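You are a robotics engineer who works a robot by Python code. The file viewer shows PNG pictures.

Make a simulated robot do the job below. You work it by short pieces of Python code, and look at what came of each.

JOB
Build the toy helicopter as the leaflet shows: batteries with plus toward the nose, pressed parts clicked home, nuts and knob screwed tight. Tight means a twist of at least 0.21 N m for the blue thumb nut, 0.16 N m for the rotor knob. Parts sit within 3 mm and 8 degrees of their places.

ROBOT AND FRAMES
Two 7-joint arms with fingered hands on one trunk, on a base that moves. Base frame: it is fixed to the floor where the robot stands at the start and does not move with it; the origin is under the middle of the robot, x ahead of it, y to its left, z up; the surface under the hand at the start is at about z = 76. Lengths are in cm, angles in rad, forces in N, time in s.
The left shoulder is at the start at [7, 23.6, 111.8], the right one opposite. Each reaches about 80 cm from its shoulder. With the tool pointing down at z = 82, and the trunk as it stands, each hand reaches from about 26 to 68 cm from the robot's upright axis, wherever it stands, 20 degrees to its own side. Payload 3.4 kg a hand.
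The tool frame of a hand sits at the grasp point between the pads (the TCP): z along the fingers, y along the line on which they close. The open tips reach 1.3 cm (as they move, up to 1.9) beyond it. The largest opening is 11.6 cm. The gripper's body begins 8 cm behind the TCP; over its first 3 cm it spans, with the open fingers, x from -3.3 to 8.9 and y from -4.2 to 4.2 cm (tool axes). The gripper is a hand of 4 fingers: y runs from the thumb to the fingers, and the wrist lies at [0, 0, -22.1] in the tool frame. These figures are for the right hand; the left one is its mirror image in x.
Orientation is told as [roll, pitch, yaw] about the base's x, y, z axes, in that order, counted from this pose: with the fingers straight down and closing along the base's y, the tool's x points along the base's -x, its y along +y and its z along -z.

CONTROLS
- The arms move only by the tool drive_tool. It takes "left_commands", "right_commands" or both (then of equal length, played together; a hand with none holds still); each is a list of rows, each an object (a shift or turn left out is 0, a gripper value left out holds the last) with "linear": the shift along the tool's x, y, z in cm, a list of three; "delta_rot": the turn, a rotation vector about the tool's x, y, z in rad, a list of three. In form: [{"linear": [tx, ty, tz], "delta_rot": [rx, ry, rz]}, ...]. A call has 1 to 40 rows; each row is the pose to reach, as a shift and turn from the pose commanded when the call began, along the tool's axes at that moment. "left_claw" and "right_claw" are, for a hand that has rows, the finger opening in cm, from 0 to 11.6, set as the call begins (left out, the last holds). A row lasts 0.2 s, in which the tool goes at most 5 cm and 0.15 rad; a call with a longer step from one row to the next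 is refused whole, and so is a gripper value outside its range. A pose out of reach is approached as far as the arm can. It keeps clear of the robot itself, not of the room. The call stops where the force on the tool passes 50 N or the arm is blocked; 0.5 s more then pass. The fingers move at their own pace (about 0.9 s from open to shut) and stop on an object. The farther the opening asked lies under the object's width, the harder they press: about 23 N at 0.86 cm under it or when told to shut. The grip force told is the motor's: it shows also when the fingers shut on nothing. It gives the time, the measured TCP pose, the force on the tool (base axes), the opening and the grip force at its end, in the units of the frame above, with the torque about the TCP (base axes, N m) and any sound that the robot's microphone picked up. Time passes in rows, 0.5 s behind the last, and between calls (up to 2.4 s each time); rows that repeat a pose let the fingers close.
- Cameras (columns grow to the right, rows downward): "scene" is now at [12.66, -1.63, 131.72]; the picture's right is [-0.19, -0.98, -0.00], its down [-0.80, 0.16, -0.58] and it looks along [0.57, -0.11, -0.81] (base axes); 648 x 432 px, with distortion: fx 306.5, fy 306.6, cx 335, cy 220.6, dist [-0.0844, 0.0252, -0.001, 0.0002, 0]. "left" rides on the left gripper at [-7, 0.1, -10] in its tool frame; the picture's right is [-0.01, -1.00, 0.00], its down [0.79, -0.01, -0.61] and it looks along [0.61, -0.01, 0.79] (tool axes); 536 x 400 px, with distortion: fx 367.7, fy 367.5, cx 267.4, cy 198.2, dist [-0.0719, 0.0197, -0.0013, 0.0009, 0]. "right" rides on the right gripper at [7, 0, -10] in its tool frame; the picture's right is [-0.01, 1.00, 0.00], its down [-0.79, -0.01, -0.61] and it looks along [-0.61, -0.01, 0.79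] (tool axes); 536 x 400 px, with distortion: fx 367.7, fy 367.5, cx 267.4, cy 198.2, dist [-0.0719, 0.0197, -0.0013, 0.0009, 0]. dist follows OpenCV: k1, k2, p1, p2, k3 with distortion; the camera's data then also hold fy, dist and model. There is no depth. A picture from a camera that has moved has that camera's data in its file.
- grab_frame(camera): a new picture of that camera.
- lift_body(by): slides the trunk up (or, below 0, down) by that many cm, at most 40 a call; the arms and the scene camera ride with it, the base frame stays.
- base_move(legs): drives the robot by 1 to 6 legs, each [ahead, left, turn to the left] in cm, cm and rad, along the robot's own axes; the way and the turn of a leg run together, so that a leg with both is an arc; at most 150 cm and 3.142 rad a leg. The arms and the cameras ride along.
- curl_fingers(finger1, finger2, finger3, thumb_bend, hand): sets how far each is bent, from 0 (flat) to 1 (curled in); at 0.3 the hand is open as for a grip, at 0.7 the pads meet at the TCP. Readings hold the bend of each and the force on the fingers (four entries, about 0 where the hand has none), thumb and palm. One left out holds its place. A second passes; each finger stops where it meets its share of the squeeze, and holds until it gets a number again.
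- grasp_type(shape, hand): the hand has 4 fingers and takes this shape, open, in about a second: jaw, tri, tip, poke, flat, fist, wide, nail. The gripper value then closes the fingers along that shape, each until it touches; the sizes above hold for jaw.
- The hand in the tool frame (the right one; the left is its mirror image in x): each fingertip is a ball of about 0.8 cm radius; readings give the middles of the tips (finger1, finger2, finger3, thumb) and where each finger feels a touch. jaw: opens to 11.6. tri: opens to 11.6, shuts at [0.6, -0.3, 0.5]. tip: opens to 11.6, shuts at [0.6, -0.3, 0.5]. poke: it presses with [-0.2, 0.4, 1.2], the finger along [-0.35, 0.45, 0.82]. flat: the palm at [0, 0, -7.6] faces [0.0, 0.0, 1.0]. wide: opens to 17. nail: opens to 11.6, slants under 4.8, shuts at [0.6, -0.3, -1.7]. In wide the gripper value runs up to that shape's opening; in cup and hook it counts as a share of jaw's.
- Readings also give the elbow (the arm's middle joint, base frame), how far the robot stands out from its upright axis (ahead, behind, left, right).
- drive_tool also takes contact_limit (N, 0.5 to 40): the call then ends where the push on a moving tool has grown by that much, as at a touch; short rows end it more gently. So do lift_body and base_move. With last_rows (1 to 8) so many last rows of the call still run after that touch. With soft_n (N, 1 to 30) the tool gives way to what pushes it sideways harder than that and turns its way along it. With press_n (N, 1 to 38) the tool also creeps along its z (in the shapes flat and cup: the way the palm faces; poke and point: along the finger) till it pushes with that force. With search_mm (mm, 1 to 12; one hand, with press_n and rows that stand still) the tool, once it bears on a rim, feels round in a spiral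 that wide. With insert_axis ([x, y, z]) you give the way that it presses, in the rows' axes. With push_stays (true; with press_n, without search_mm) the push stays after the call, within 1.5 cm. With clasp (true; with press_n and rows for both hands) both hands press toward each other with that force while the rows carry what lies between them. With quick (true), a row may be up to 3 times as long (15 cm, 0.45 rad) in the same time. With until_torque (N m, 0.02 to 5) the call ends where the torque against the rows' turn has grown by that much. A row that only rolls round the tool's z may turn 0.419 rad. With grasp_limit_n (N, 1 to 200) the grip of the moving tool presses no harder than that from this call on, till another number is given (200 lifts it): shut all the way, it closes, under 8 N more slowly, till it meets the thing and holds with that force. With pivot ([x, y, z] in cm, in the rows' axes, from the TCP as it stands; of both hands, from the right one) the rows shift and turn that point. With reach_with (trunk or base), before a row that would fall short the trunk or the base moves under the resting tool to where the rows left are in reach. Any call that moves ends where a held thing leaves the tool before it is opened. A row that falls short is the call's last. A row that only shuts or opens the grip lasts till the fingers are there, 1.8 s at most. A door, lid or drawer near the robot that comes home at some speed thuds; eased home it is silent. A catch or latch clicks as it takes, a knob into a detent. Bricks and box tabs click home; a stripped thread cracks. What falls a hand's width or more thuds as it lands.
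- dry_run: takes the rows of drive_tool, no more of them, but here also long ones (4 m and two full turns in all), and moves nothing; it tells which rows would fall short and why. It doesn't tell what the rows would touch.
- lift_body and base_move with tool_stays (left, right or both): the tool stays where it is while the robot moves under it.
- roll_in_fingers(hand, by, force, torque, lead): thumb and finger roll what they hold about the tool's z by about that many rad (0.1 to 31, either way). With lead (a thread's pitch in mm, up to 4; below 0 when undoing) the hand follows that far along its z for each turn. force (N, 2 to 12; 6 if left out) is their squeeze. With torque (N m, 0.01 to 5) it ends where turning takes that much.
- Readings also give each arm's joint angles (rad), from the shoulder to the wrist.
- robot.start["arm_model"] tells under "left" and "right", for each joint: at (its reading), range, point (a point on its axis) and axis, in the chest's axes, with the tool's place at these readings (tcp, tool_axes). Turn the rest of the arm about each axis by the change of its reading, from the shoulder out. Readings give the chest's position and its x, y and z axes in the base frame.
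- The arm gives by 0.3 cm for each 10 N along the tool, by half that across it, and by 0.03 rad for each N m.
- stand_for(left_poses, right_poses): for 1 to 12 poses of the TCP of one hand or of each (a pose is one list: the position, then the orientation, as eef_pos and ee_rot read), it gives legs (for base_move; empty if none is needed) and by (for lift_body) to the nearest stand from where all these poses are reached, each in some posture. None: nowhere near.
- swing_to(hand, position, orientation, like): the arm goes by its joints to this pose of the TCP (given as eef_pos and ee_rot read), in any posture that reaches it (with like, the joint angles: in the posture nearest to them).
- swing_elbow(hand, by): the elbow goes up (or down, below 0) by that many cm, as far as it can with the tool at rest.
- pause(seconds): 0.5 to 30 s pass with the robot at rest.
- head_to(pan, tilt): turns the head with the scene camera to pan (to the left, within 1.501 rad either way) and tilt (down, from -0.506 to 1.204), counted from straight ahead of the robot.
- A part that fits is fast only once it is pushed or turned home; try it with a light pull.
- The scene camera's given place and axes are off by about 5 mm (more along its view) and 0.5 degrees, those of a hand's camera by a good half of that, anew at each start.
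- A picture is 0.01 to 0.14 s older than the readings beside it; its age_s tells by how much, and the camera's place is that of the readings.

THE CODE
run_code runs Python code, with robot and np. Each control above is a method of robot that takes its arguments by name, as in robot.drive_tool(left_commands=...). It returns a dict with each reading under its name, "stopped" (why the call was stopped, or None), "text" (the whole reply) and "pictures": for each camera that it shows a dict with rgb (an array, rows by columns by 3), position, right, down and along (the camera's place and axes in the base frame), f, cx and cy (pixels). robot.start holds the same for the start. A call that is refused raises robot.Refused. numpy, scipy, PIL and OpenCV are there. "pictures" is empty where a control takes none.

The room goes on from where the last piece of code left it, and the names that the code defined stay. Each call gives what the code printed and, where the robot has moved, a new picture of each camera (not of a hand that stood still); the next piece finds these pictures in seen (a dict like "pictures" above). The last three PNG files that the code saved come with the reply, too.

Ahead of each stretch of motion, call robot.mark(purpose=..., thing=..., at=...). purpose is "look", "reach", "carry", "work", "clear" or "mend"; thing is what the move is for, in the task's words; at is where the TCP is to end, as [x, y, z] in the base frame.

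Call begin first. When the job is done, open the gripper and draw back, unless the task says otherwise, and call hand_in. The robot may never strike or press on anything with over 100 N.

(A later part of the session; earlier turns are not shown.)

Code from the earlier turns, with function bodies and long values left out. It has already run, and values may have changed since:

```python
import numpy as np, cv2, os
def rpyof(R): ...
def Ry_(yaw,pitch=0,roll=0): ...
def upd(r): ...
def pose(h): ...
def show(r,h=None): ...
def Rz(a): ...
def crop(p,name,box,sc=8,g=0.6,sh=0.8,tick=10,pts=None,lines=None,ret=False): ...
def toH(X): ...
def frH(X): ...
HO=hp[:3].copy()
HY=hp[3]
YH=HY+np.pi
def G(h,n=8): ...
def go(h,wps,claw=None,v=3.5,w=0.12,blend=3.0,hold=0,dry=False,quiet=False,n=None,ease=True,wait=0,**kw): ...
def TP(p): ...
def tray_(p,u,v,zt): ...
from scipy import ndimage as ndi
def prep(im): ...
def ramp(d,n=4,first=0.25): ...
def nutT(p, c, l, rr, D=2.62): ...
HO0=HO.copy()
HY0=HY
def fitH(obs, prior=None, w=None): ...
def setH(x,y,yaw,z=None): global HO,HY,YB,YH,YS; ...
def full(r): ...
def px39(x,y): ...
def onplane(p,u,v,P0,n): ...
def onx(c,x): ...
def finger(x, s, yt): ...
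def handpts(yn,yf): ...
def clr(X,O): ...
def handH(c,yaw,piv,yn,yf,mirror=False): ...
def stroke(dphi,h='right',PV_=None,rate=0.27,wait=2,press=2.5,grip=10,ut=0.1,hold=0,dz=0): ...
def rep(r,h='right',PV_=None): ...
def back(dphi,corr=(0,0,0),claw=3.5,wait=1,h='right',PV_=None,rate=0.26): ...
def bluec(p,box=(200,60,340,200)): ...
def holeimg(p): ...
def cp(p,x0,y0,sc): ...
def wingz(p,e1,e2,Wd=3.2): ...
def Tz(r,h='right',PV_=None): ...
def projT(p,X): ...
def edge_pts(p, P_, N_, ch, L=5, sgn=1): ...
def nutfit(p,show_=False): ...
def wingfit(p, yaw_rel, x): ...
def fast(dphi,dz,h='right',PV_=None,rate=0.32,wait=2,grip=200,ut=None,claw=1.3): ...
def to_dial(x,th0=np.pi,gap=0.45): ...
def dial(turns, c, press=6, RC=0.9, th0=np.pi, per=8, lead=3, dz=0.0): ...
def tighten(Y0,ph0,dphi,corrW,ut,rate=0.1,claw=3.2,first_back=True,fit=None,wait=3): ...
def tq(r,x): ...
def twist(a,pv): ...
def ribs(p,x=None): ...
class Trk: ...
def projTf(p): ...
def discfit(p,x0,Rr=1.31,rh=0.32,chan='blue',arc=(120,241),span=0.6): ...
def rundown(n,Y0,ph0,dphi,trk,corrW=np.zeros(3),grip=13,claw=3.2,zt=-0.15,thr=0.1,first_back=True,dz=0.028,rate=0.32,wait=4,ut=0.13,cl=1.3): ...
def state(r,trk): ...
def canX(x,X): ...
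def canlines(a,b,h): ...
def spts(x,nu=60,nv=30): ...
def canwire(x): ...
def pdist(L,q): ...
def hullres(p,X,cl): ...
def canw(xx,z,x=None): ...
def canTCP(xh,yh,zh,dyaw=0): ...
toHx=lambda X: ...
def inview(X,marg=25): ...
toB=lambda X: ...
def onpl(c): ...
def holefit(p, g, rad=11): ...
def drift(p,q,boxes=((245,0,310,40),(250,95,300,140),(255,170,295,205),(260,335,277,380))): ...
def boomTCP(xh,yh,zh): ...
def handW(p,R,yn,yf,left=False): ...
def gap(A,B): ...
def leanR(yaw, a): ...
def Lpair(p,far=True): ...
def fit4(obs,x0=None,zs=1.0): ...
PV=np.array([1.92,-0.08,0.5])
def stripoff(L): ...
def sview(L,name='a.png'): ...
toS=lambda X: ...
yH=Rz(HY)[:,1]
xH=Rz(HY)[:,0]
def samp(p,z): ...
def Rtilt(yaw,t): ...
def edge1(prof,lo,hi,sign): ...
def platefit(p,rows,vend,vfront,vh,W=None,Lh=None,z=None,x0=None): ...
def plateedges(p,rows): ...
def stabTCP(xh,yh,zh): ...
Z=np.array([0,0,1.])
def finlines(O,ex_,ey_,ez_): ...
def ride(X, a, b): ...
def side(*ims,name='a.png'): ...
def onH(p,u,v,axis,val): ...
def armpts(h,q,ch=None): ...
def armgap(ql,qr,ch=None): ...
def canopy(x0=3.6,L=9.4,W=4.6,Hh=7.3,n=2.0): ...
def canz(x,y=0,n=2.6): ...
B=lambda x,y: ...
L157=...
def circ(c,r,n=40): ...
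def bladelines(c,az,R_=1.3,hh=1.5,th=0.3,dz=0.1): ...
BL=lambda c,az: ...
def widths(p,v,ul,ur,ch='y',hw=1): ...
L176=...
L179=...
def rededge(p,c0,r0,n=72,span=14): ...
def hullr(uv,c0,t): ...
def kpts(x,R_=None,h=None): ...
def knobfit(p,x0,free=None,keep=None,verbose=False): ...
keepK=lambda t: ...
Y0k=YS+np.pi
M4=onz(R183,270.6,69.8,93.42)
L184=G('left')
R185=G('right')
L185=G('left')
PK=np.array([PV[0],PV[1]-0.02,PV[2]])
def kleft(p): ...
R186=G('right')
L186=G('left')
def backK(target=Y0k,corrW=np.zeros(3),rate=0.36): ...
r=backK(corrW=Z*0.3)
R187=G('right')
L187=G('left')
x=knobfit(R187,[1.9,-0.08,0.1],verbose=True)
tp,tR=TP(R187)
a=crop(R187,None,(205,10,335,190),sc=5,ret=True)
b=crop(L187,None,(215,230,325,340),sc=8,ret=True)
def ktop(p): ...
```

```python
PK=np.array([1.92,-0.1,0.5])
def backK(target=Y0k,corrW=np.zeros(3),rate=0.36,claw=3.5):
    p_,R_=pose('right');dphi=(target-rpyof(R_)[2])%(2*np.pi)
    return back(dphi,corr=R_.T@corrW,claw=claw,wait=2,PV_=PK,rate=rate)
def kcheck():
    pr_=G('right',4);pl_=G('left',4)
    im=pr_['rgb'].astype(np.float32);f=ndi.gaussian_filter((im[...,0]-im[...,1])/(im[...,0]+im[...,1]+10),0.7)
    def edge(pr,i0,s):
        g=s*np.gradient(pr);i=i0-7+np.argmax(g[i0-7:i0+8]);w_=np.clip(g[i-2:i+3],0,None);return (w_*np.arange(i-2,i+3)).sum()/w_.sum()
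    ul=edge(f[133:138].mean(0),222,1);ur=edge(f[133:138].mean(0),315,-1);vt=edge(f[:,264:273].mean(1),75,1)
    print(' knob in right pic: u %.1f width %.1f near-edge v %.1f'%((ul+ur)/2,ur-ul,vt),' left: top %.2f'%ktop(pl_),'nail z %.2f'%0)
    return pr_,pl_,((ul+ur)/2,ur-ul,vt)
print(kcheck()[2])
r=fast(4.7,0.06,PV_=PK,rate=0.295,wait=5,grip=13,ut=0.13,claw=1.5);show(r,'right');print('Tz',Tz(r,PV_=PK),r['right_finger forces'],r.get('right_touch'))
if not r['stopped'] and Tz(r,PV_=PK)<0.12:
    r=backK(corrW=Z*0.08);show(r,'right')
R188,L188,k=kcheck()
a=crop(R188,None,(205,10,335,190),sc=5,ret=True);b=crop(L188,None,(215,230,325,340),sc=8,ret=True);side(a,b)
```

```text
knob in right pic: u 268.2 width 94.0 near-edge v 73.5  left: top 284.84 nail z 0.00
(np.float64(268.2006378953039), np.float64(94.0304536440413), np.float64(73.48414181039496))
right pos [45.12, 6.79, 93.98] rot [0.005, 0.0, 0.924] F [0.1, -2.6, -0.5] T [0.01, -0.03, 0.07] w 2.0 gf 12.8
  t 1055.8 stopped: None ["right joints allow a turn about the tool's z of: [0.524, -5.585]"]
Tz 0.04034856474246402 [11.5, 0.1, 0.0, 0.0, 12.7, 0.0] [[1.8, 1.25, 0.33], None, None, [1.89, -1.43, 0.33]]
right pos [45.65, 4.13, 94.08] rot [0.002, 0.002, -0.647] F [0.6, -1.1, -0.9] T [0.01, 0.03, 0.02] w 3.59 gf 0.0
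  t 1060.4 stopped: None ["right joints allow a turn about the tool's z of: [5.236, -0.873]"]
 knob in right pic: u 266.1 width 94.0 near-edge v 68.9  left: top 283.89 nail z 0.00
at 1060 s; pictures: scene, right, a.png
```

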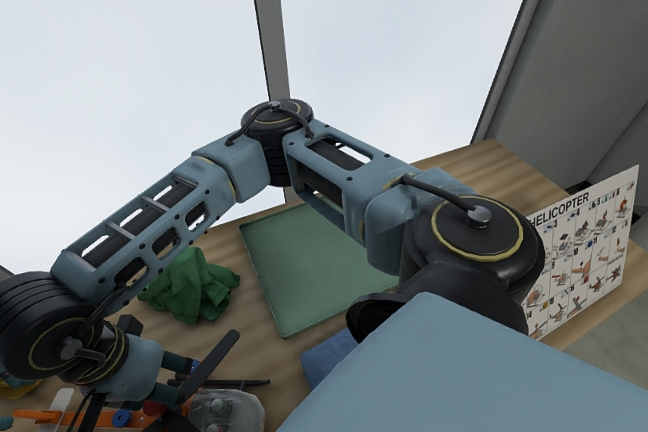

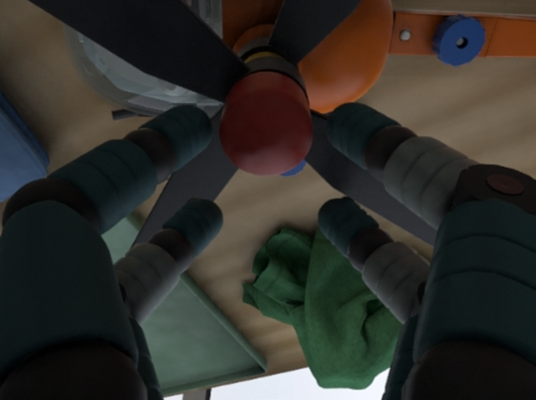

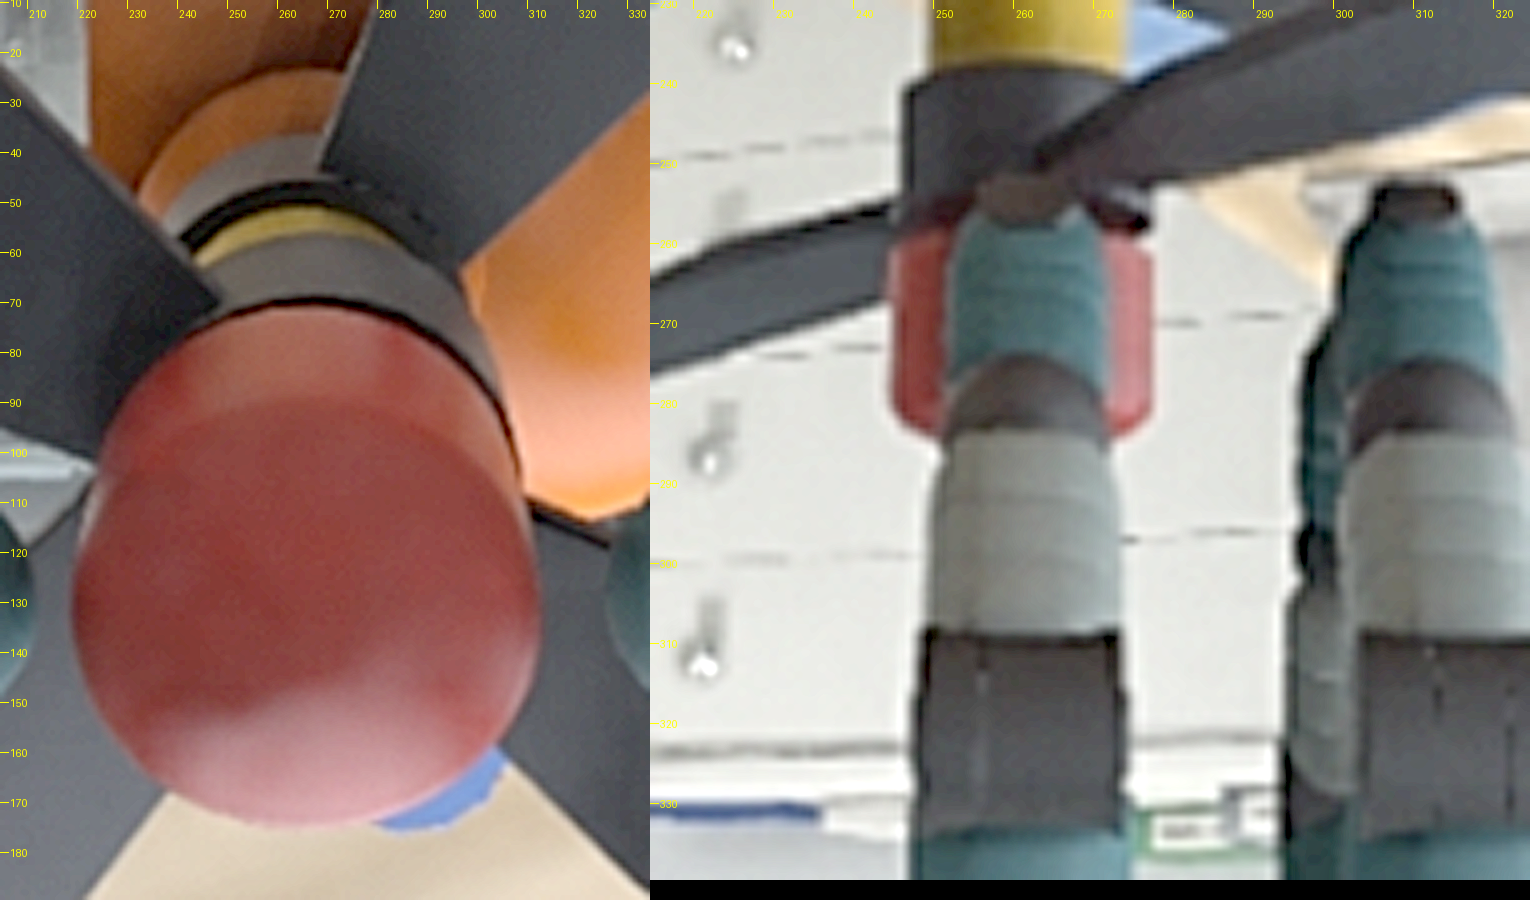

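```python
def fastK(dphi,dz,pre,rate=0.295,wait=5,grip=13,ut=0.13,claw=1.5):
    n=int(np.ceil(abs(dphi)/rate));pre=np.array(pre,float)
    rows=[dict(linear=list(map(float,pre)))]*wait+[dict(linear=list(map(float,pre+[0,0,dz*k/n])),delta_rot=[0,0,float(dphi*k/n)]) for k in range(1,n+1)]
    return upd(robot.drive_tool(right_commands=rows,right_claw=claw,pivot=list(map(float,PK)),quick=True,grasp_limit_n=grip,until_torque=ut))
def kpre(k,vref): return np.array([(vref-k[2])/33.0,(k[0]-268.4)/33.0,0])
pre=kpre(k,72.3);print(pre)
r=fastK(4.7,0.06,pre);show(r,'right');print('Tz',Tz(r,PV_=PK),r['right_finger forces'],r.get('right_touch'))
if not r['stopped'] and Tz(r,PV_=PK)<0.12:
    r=backK(corrW=Z*0.08);show(r,'right')
R189,L189,k=kcheck()
a=crop(R189,None,(205,10,335,190),sc=5,ret=True);b=crop(L189,None,(215,230,325,340),sc=8,ret=True);side(a,b)
```

```text
[ 0.104 -0.07   0.   ]
right pos [45.07, 6.81, 93.9] rot [0.003, -0.006, 0.935] F [0.7, -1.5, -0.4] T [0.03, -0.04, 0.09] w 1.89 gf 10.9
  t 1065.9 stopped: None ["right joints allow a turn about the tool's z of: [0.524, -5.585]"]
Tz 0.06290771810607618 [9.3, 0.1, 0.0, 0.0, 10.7, 0.0] [[1.83, 1.34, 0.35], None, None, [1.94, -1.33, 0.41]]
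right pos [45.55, 4.17, 94.15] rot [0.0, 0.0, -0.646] F [0.4, 0.7, 0.0] T [0.06, -0.03, -0.01] w 3.58 gf 0.1
  t 1070.3 stopped: None ["right joints allow a turn about the tool's z of: [5.236, -0.873]"]
 knob in right pic: u 263.4 width 92.8 near-edge v 69.9  left: top 283.25 nail z 0.00
at 1070 s; pictures: scene, a.png
```

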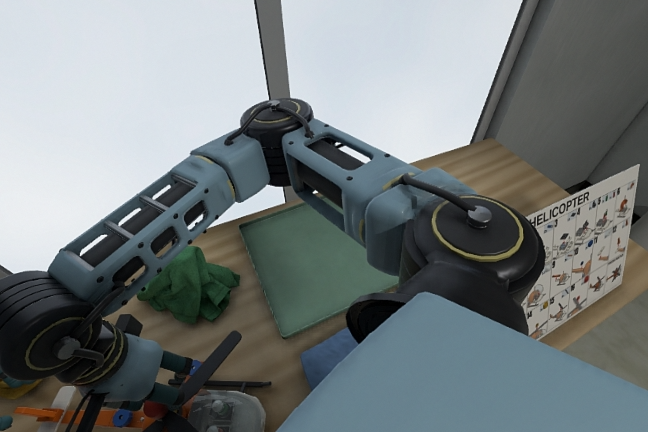

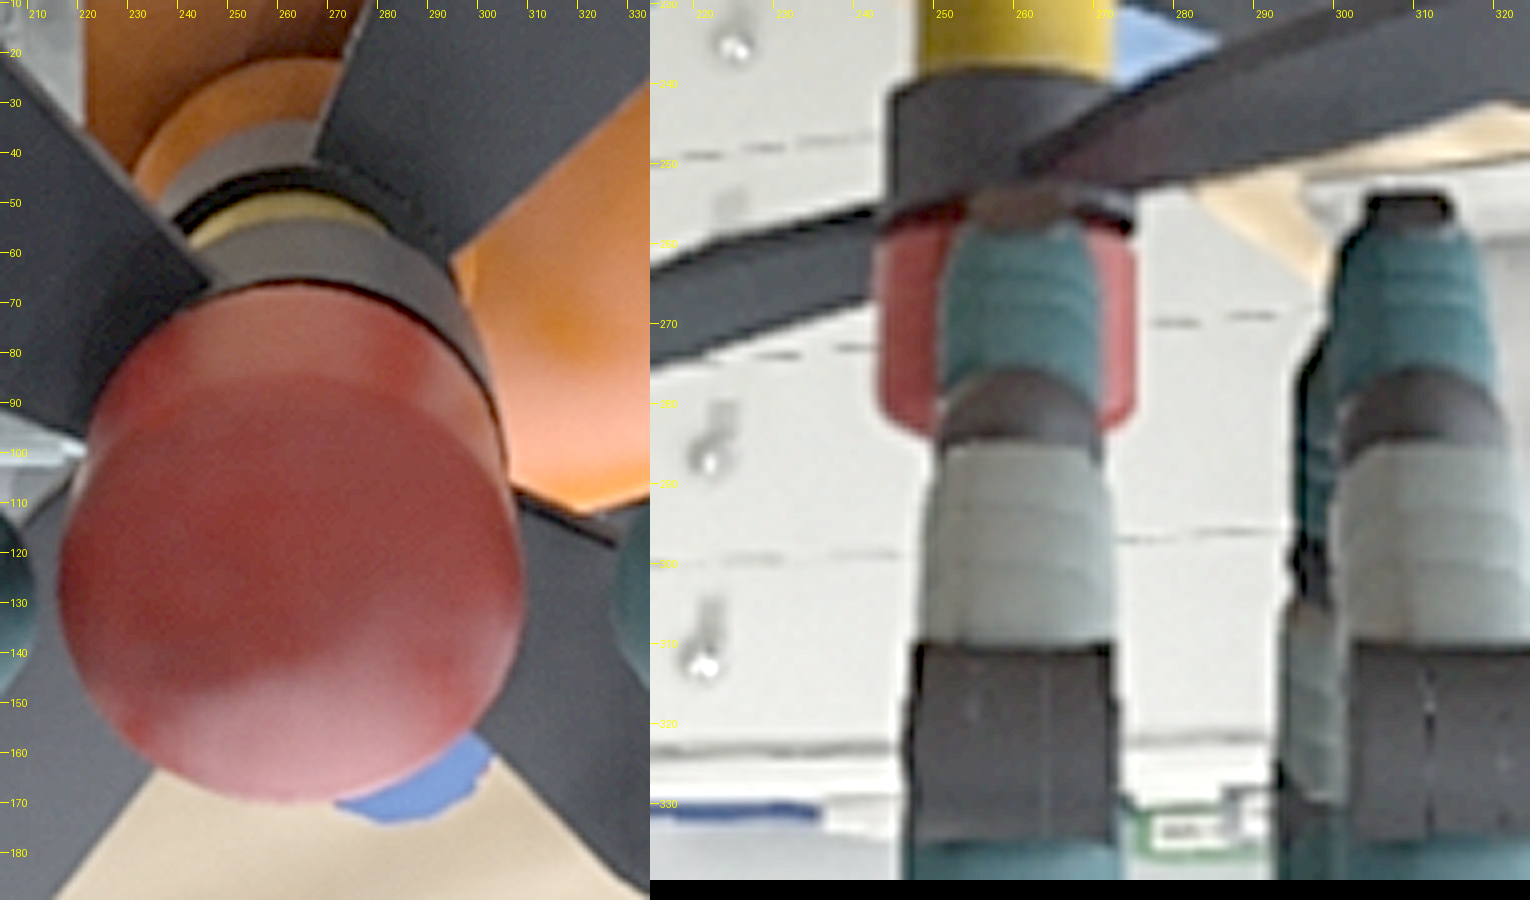

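```python
def shift(pa,pb,u,v,s=14,m=10):
    A_=cv2.resize(pa['rgb'][v-s:v+s,u-s:u+s].astype(np.float32),None,fx=6,fy=6,interpolation=cv2.INTER_CUBIC)
    B_=cv2.resize(pb['rgb'][v-s-m:v+s+m,u-s-m:u+s+m].astype(np.float32),None,fx=6,fy=6,interpolation=cv2.INTER_CUBIC)
    c=cv2.matchTemplate(B_,A_,cv2.TM_CCOEFF_NORMED);j,i=np.unravel_index(c.argmax(),c.shape);return i/6-m,j/6-m,round(float(c.max()),2)
for nm,u,v,z in (('tail nut',266,62,2.3),('skid R',183,48,-2.8),('skid L',349,50,-2.8),('collar',263,200,8)):
    du,dv,c=shift(L157,L189,u,v);print(nm,round(du,2),round(dv,2),c,(onH(L189,u+du,v+dv,2,z)-onH(L189,u,v,2,z)).round(2),onH(L189,u+du,v+dv,2,z).round(2))
print('from start',HO-HO0,HY-HY0,toH(frH([0,0,0])),(HO-HO0)@Rz(HY))
crop(L189,'a.png',(160,0,380,130),sc=5,pts=frH([[-9.77,0,2.45]]))
```

```text
tail nut 2.0 2.0 0.98 [0.19 0.14 0.  ] [-9.85  0.04  2.3 ]
skid R 0.0 -0.17 1.0 [-0.02  0.    0.  ] [-6.38 -7.06 -2.8 ]
skid L -1.33 4.0 1.0 [ 0.45 -0.02  0.  ] [-5.82  6.74 -2.8 ]
collar -2.67 -1.33 0.85 [-0.28 -0.23  0.  ] [ 0.1  -0.54  8.  ]
from start [-0.237 -3.747  0.05 ] -0.3803699100498683 [0. 0. 0.] [3.128 2.076 0.05 ]
at 1070 s; pictures: a.png
```

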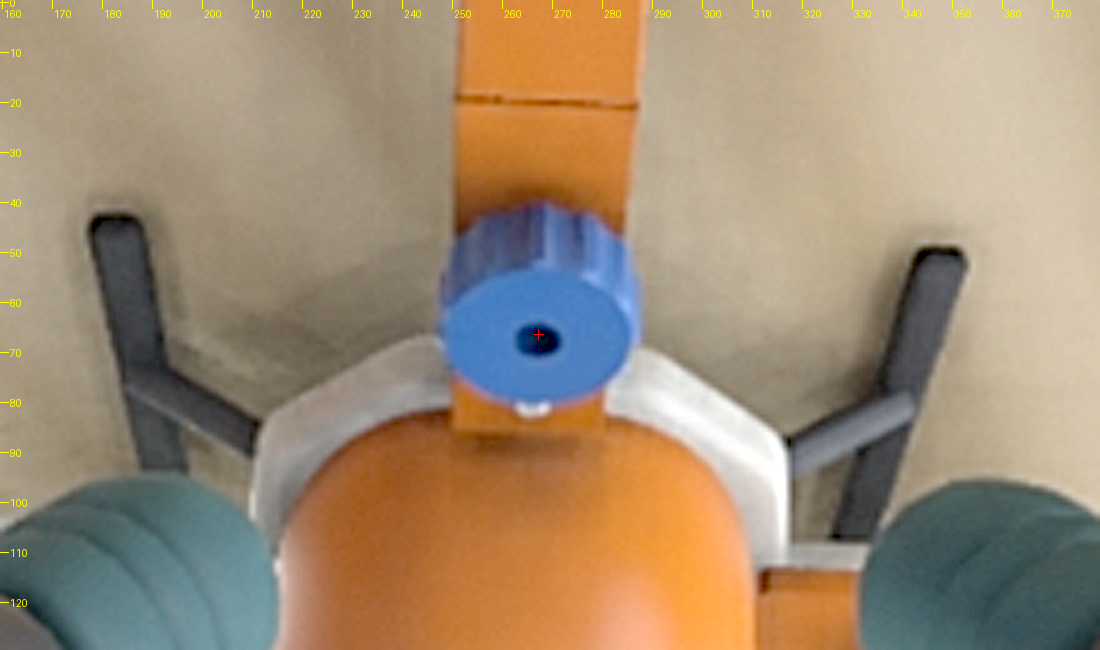

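```python
o_=frH([0.234,-0.218,0]);setH(o_[0],o_[1],HY-0.034);print(HO,HY,xH,YH)
LF=np.array([1.85,0.0,0.45]);RLf=Ry_(YH);pinF=frH([-22.25-0.75,-0.05,1.3+3.2]);PLf=pinF-RLf@LF
wl=[(PLf+Z*4.0,RLf),(PLf,RLf)]
d=go('left',wl,v=2.2,blend=3,dry=True)
if d['text'].startswith('every row'):
    robot.mark(purpose='reach',thing='tail fin, to hold the helicopter against the twist',at=[float(a) for a in PLf])
    r=go('left',wl,v=2.2,blend=3,claw=3.2)
    L190=G('left');print(toH(Lpair(L190)))
    crop(L190,'a.png',(170,100,370,330),sc=4,lines=finlines(frH([-22.25,-0.05,1.3]),xH,yH,Z))
```

```text
[44.959  6.272 79.383] -2.254112652881031 [-0.605 -0.796 -0.   ] 0.887480000708762
8 every row is in reach
left fingertips at the last pose, as now bent (base frame): [[59.9, 28.6, 83.9], [57.5, 25.7, 83.9], [61.5, 22.4, 83.9], [63.9, 25.4, 83.9]]
left pos [60.71, 25.42, 84.39] rot [0.006, -0.005, 0.885] F [-0.4, -0.1, 1.0] T [-0.04, 0.04, -0.01] w 3.08 gf 0.0
  t 1073.3 stopped: None ["left joints allow a turn about the tool's z of: [2.618, -3.316]"]
[-22.959   0.151   4.417]
at 1073 s; pictures: scene, left, a.png
```

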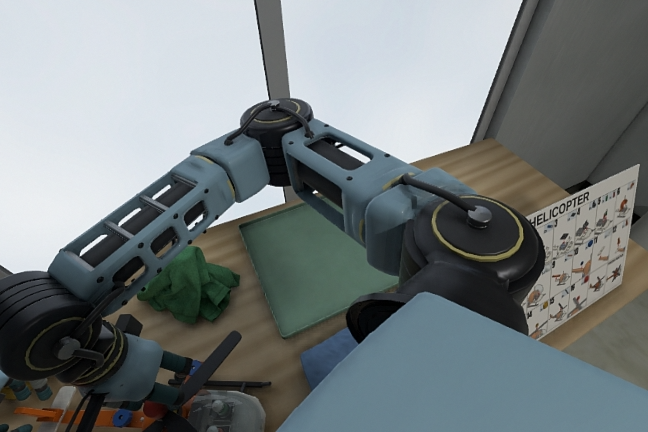

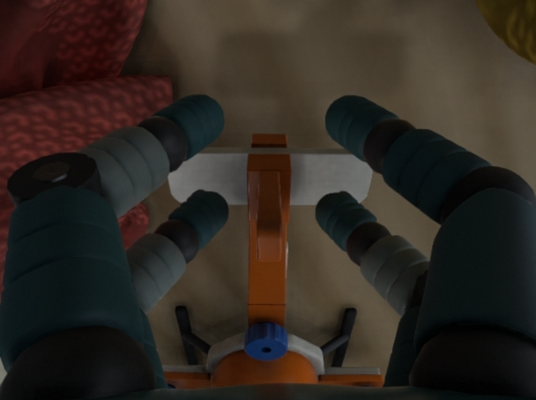

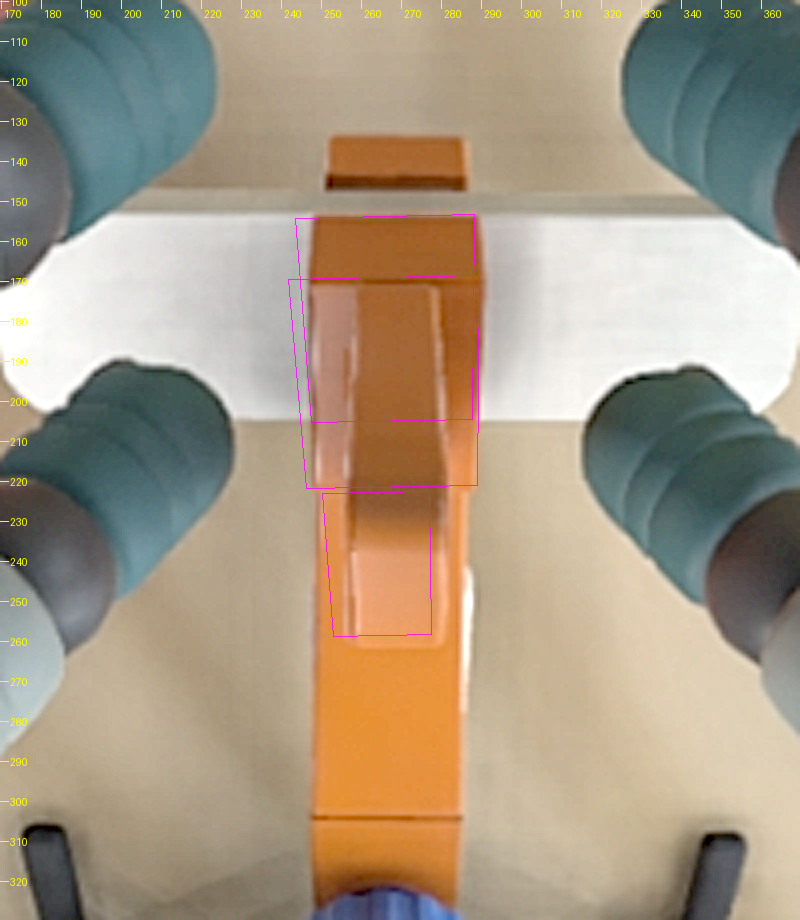

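```python
robot.mark(purpose='work',thing='screw the red rotor knob tight, holding the tail',at=[float(M4[0]+1.4),float(M4[1]-1.0),94.0])
pl,Rl=pose('left');c=list(map(float,Rl.T@(-yH*0.15)))
r=upd(robot.drive_tool(left_commands=[dict(linear=c)]*6,left_claw=0,grasp_limit_n=12));show(r);print(r['left_finger forces'])
def kcheck():
    p=G('right',4);im=p['rgb'].astype(np.float32);f=ndi.gaussian_filter((im[...,0]-im[...,1])/(im[...,0]+im[...,1]+10),0.7)
    def edge(pr,i0,s,w=12):
        g=s*np.gradient(pr);i=i0-w+np.argmax(g[i0-w:i0+w+1]);w_=np.clip(g[i-2:i+3],0,None);return (w_*np.arange(i-2,i+3)).sum()/w_.sum()
    uc=265;vt=edge(f[:,uc-4:uc+5].mean(1),72,1);vb=edge(f[:,uc-4:uc+5].mean(1),174,-1);vm=int(vb-44)
    ul=edge(f[vm-2:vm+3].mean(0),220,1,9);ur=edge(f[vm-2:vm+3].mean(0),312,-1,9)
    x=tray_(p,(ul+ur)/2,vb-44.5,-0.15+(94-(ur-ul))*0.105)
    print(' knob: u %.1f width %.1f near %.1f far %.1f'%((ul+ur)/2,ur-ul,vt,vb),x.round(2));return p,x
R190,xk=kcheck()
crop(R190,'a.png',(205,10,335,190),sc=5)
```

```text
left pos [60.63, 25.5, 84.49] rot [0.006, -0.003, 0.885] F [0.1, -0.1, -1.1] T [-0.03, -0.06, -0.03] w 0.02 gf 12.4
right pos [45.56, 4.17, 94.15] rot [0.0, 0.003, -0.65] F [1.4, 0.1, -0.1] T [0.03, 0.03, 0.01] w 3.58 gf 0.0
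  t 1075.1 stopped: None ["left joints allow a turn about the tool's z of: [2.618, -3.316]"]
[0.1, 9.7, 9.8, 0.0, 0.1, 0.0]
 knob: u 262.5 width 93.4 near 64.2 far 169.8 [ 2.24 -0.27 -0.08]
at 1075 s; pictures: scene, left, a.png
```

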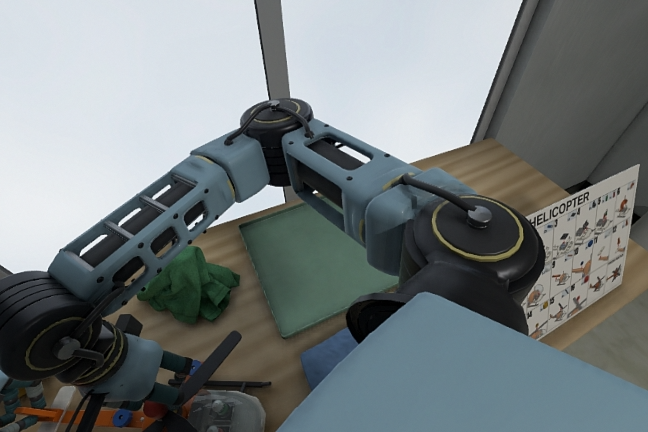

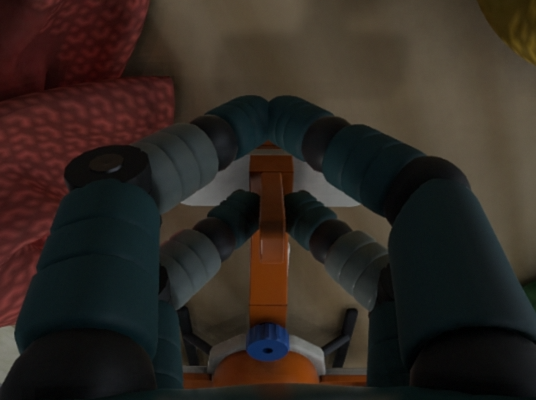

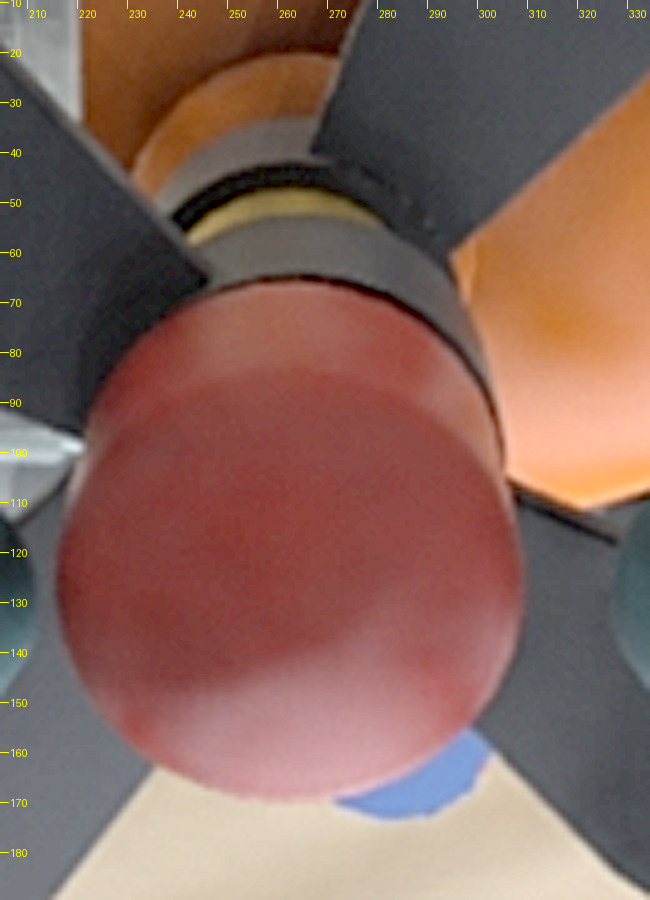

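```python
PK=np.array([1.92,-0.05,0.5])
pre=np.array([xk[0]-1.95,xk[1]+0.1,0.03]);print(pre)
r=fastK(4.7,0.06,pre,ut=0.12);show(r);print('Tz',Tz(r,PV_=PK),r['right_finger forces'],r.get('right_touch'))
if not r['stopped'] and Tz(r,PV_=PK)<0.11:
    r=backK(corrW=Z*0.05);show(r,'right')
R191,xk=kcheck();L191=G('left')
print([shift(L190,L191,u,v) for u,v in ((266,345),(182,312),(350,314))])
crop(R191,'a.png',(205,10,335,190),sc=5)
```

```text
[ 0.288 -0.173  0.03 ]
left pos [60.64, 25.51, 84.48] rot [0.006, -0.005, 0.885] F [1.9, 1.3, -0.2] T [0.04, -0.02, -0.02] w 0.02 gf 12.1
right pos [44.8, 6.93, 93.85] rot [0.004, -0.006, 0.93] F [-0.7, -2.3, -0.2] T [-0.02, -0.03, -0.01] w 2.03 gf 13.3
  t 1079.9 stopped: None ["right joints allow a turn about the tool's z of: [0.524, -5.585]"]
Tz -0.024516017719469076 [12.7, 0.1, 0.0, 0.0, 13.0, 0.0] [[1.83, 1.39, 0.23], None, None, [1.89, -1.37, 0.28]]
right pos [45.23, 4.27, 93.96] rot [0.003, 0.006, -0.642] F [0.4, -0.3, -0.2] T [0.0, 0.01, 0.0] w 3.59 gf 0.0
  t 1084.2 stopped: None ["right joints allow a turn about the tool's z of: [5.236, -0.873]"]
 knob: u 269.3 width 93.2 near 69.2 far 173.1 [ 2.12 -0.07 -0.06]
[(np.float64(-0.16666666666666607), np.float64(0.8333333333333339), 0.99), (np.float64(2.166666666666666), np.float64(4.166666666666666), 0.6), (np.float64(-0.8333333333333339), np.float64(1.166666666666666), 0.99)]
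at 1084 s; pictures: scene, right, a.png
```

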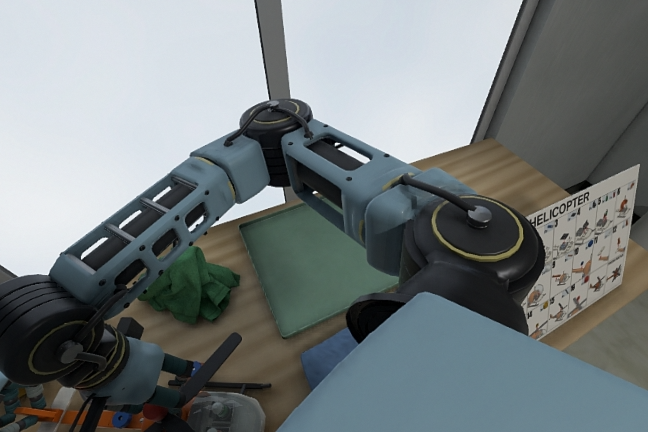

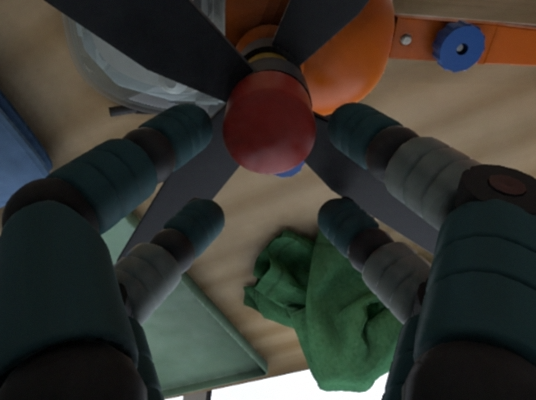

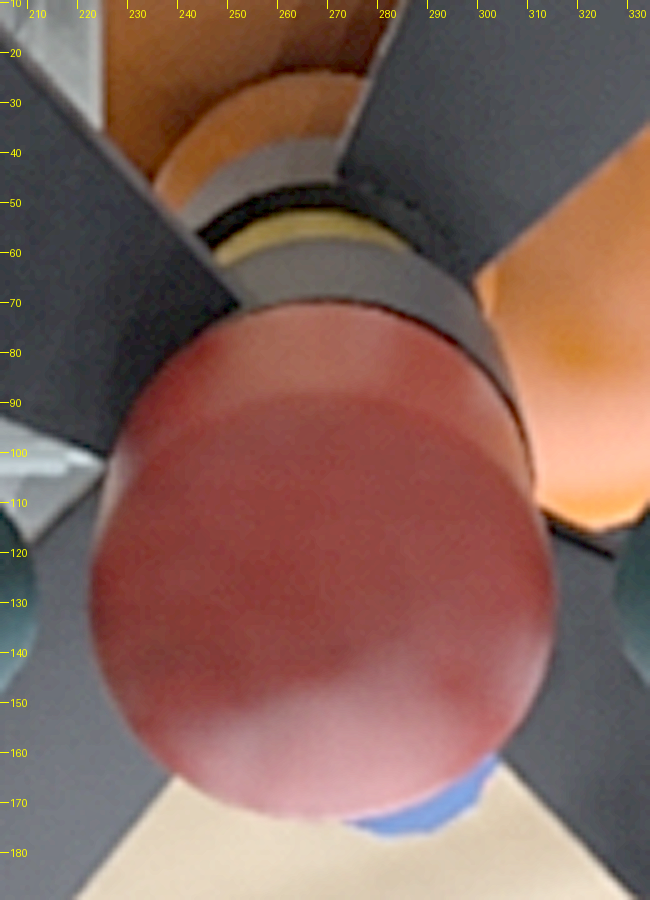

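```python
pre=np.array([xk[0]-1.97,xk[1]+0.08,0.0]);print(pre)
r=fastK(4.7,0.06,pre,rate=0.22,ut=0.12);show(r);print('Tz',Tz(r,PV_=PK),r['right_finger forces'],r.get('right_touch'))
if not r['stopped'] and Tz(r,PV_=PK)<0.11:
    r=backK(corrW=Z*0.06);show(r,'right')
R192,xk=kcheck();L192=G('left')
print([shift(L191,L192,u,v) for u,v in ((266,345),(182,312),(350,314))])
crop(R192,'a.png',(205,10,335,190),sc=5)
```

```text
[0.148 0.008 0.   ]
left pos [60.61, 25.51, 84.46] rot [0.006, -0.005, 0.885] F [0.7, 1.5, -0.6] T [0.01, -0.01, -0.01] w 0.02 gf 12.1
right pos [44.64, 6.95, 93.9] rot [-0.002, -0.002, 0.936] F [-0.9, -2.0, 0.5] T [0.1, -0.03, 0.03] w 1.95 gf 12.2
  t 1090.5 stopped: None ["right joints allow a turn about the tool's z of: [0.524, -5.585]"]
Tz 0.022240124442011715 [12.6, 0.0, 0.0, 0.0, 13.2, 0.1] [[1.82, 1.35, 0.29], None, None, [1.91, -1.35, 0.29]]
right pos [45.21, 4.31, 94.11] rot [0.003, 0.004, -0.648] F [-0.2, -0.4, 0.7] T [-0.01, 0.0, 0.0] w 3.54 gf 0.1
  t 1094.9 stopped: None ["right joints allow a turn about the tool's z of: [5.236, -0.873]"]
 knob: u 267.7 width 92.1 near 68.9 far 171.0 [ 2.13 -0.12  0.05]
[(np.float64(-1.0), np.float64(0.0), 0.99), (np.float64(-0.5), np.float64(0.3333333333333339), 0.99), (np.float64(-1.0), np.float64(0.16666666666666607), 1.0)]
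at 1095 s; pictures: scene, a.png
```

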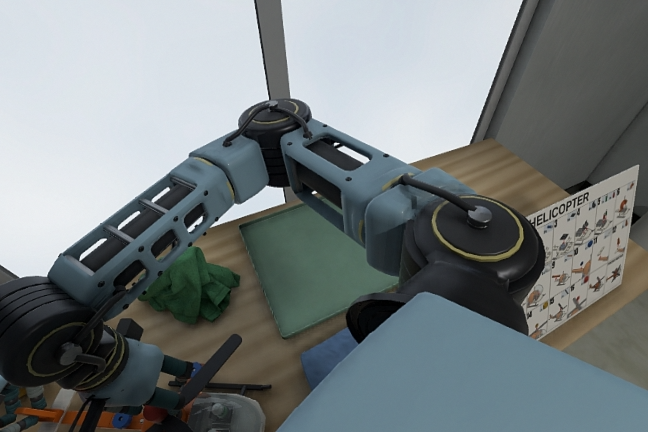

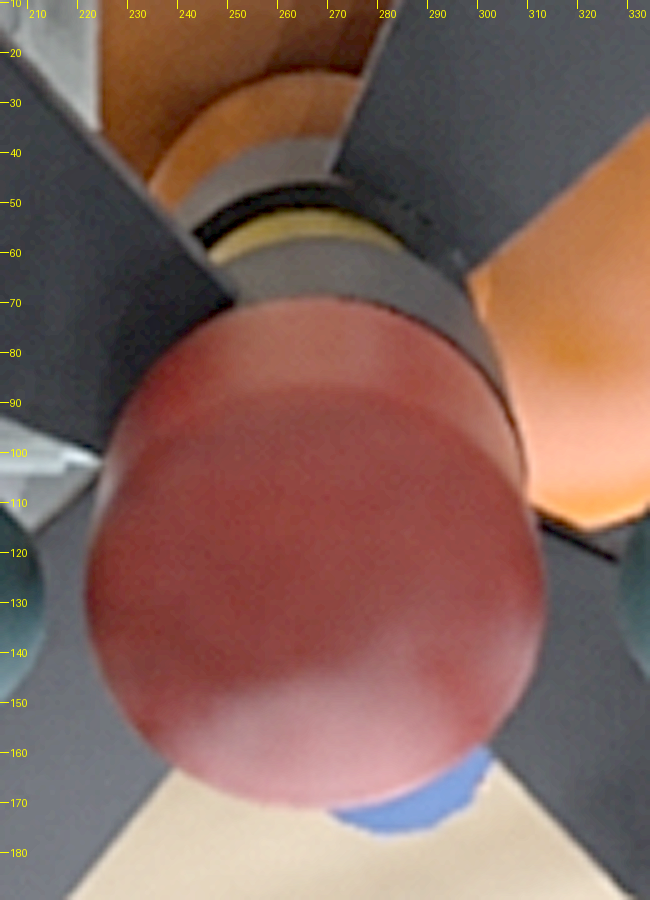

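```python
pre=np.array([xk[0]-1.97,xk[1]+0.08,0.1]);print(pre)
r=fastK(4.7,0.04,pre,rate=0.15,ut=0.12);show(r);print('Tz',Tz(r,PV_=PK),r['right_finger forces'],r.get('right_touch'))
R193,xk=kcheck();L193=G('left');S193=G('scene')
print([shift(L192,L193,u,v) for u,v in ((266,345),(182,312),(350,314))])
crop(R193,'a.png',(0,0,536,400),sc=2,tick=50)
```

```text
[ 0.158 -0.038  0.1  ]
left pos [60.58, 25.54, 84.46] rot [0.006, -0.004, 0.885] F [1.4, -1.2, -0.4] T [-0.01, 0.0, 0.06] w 0.02 gf 12.4
right pos [42.45, 3.92, 94.05] rot [-0.001, -0.002, -2.178] F [0.2, 1.2, -0.4] T [-0.04, 0.0, 0.08] w 1.75 gf 8.2
  t 1098.8 stopped: stopped in row 17 (right hand): the torque grew by the amount asked; the commanded pose is now the measured one ["right joints allow a turn about the tool's z of: [3.491, -2.443]", 'stopped in row 17 (right hand): the torque grew by the amount asked; the commanded pose is now the measured one']
Tz 0.07056810747009519 [10.0, 0.0, 0.0, 0.1, 10.0, 0.0] [[1.75, 1.46, 0.36], None, None, [1.95, -1.29, 0.45]]
 knob: u 272.5 width 93.6 near 73.4 far 176.3 [ 2.03  0.02 -0.11]
[(np.float64(-0.5), np.float64(0.16666666666666607), 0.99), (np.float64(-0.16666666666666607), np.float64(0.16666666666666607), 0.99), (np.float64(-0.5), np.float64(0.0), 1.0)]
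at 1099 s; pictures: scene, right, a.png
```

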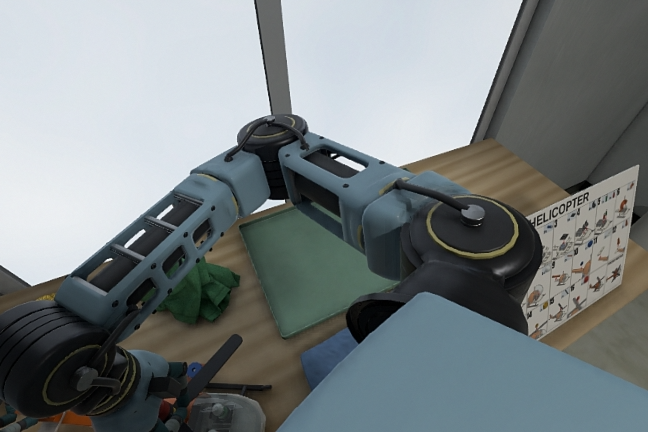

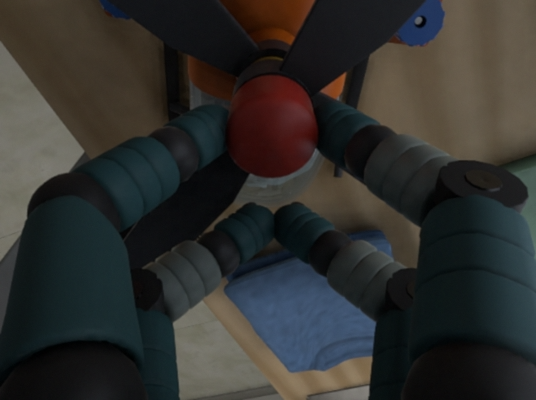

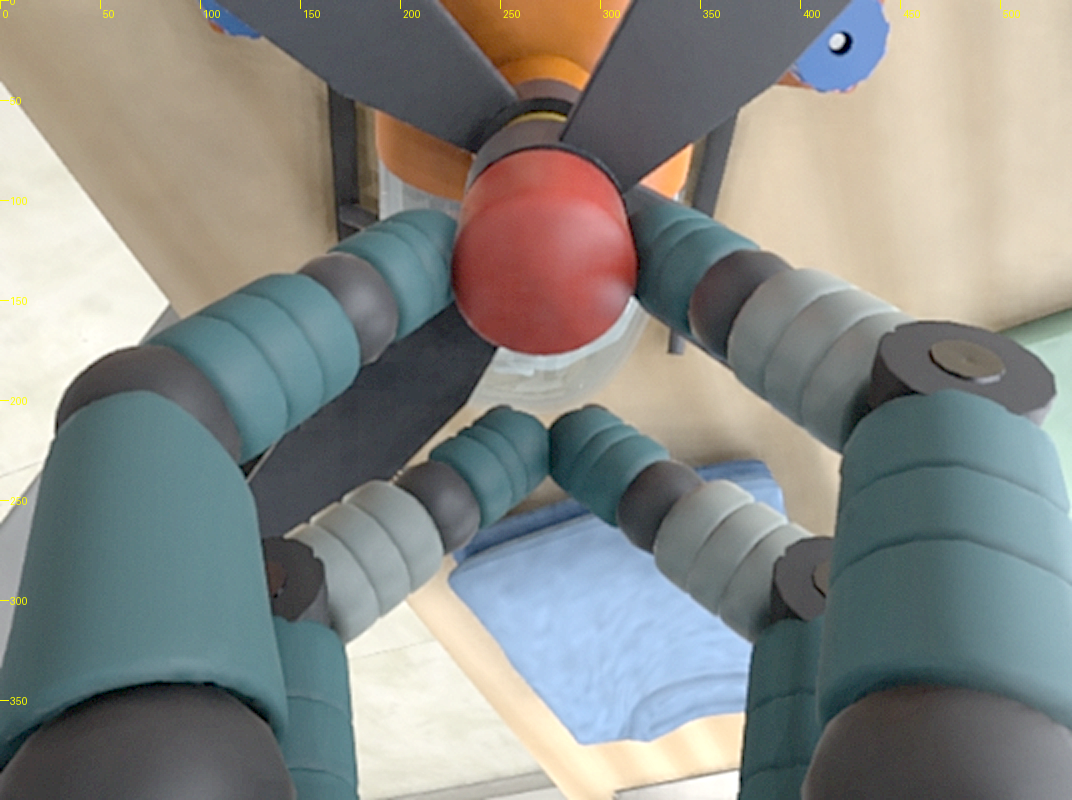

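```python
def tqK(r,x):
    p,R=pose('right');pv=R@np.array([x[0],x[1],0.4]);F=np.array(r.get('right_mean force') or r['right_force']);return (np.array(r['right_wrist_torque'])-np.cross(pv/100,F))[2]
def stateK(r):
    p,x=kcheck();ts=[tqK(r,x)]
    for i in range(6):
        g=robot.grab_frame(camera='right')
        if 'right_wrist_torque' in g:
            pv=pose('right')[1]@np.array([x[0],x[1],0.4]);ts.append((np.array(g['right_wrist_torque'])-np.cross(pv/100,np.array(r.get('right_mean force') or g['right_force'])))[2])
    print('t %.1f yaw %.3f'%(r['time_s'],rpyof(TP(p)[1])[2]),'T',np.round(ts,3),'mean %.3f'%np.mean(ts),'F',r.get('right_mean force'),'ff',r['right_finger forces'],'touch',r.get('right_touch'),'L',r.get('left_mean force'),r['left_wrist_torque'][2],[l for l in r['text'].split('\n') if 'heard' in l]);return p,x
a_=0.1
r=upd(robot.drive_tool(right_commands=[dict(delta_rot=[0,0,0])]*3+[dict(delta_rot=[0,0,a_/2])]+[dict(delta_rot=[0,0,a_])]*3,right_claw=0,grasp_limit_n=200,pivot=[2.0,0.0,0.4]))
R194,xk=stateK(r)
```

```text
knob: u 272.6 width 93.1 near 74.2 far 177.3 [ 1.98  0.03 -0.06]
t 1100.5 yaw -2.269 T [0.292] mean 0.292 F [0.95, 0.21, 0.08] ff [26.9, 0.0, 0.0, 0.1, 26.1, 0.0] touch [[1.79, 1.41, 0.39], None, None, [1.9, -1.2, 0.4]] L [0.19, -0.71, -0.55] 0.02 []
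at 1100 s; pictures: scene, right
```

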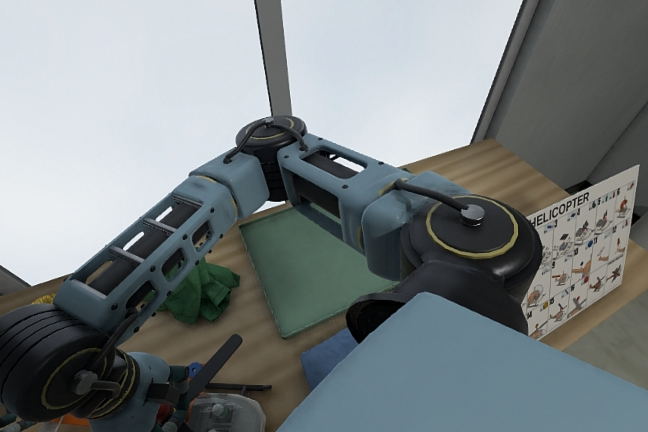

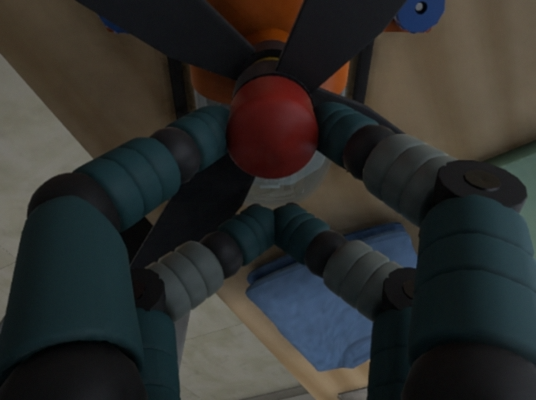

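```python
pr,Rr_=pose('right');pl,Rl=pose('left')
PRend=np.array([52,-13,100.]);PLend=np.array([43,34,97.])
robot.mark(purpose='clear',thing='finished helicopter',at=[float(a) for a in PRend])
r=go('right',[(pr+Z*5,Rr_)],claw=4.6,v=2.0,wait=3);show(r,'left')
R195=G('right');L195=G('left')
print([shift(L193,L195,u,v) for u,v in ((266,345),(182,312),(350,314))])
crop(R195,'a.png',(0,0,536,400),sc=2,tick=50)
```

```text
right pos [42.27, 4.02, 98.9] rot [0.002, 0.001, -2.279] F [-0.4, 1.1, 0.7] T [0.01, -0.01, -0.01] w 4.63 gf 0.0
  t 1103.2 stopped: None ["right joints allow a turn about the tool's z of: [3.316, -2.618]"]
left pos [60.57, 25.55, 84.46] rot [0.006, -0.004, 0.885] F [1.1, -1.3, -0.2] T [0.0, -0.02, 0.04] w 0.02 gf 12.3
  t 1103.2 stopped: None ["right joints allow a turn about the tool's z of: [3.316, -2.618]"]
[(np.float64(0.0), np.float64(0.0), 1.0), (np.float64(0.0), np.float64(0.0), 1.0), (np.float64(0.16666666666666607), np.float64(0.0), 1.0)]
at 1103 s; pictures: scene, right, a.png
```

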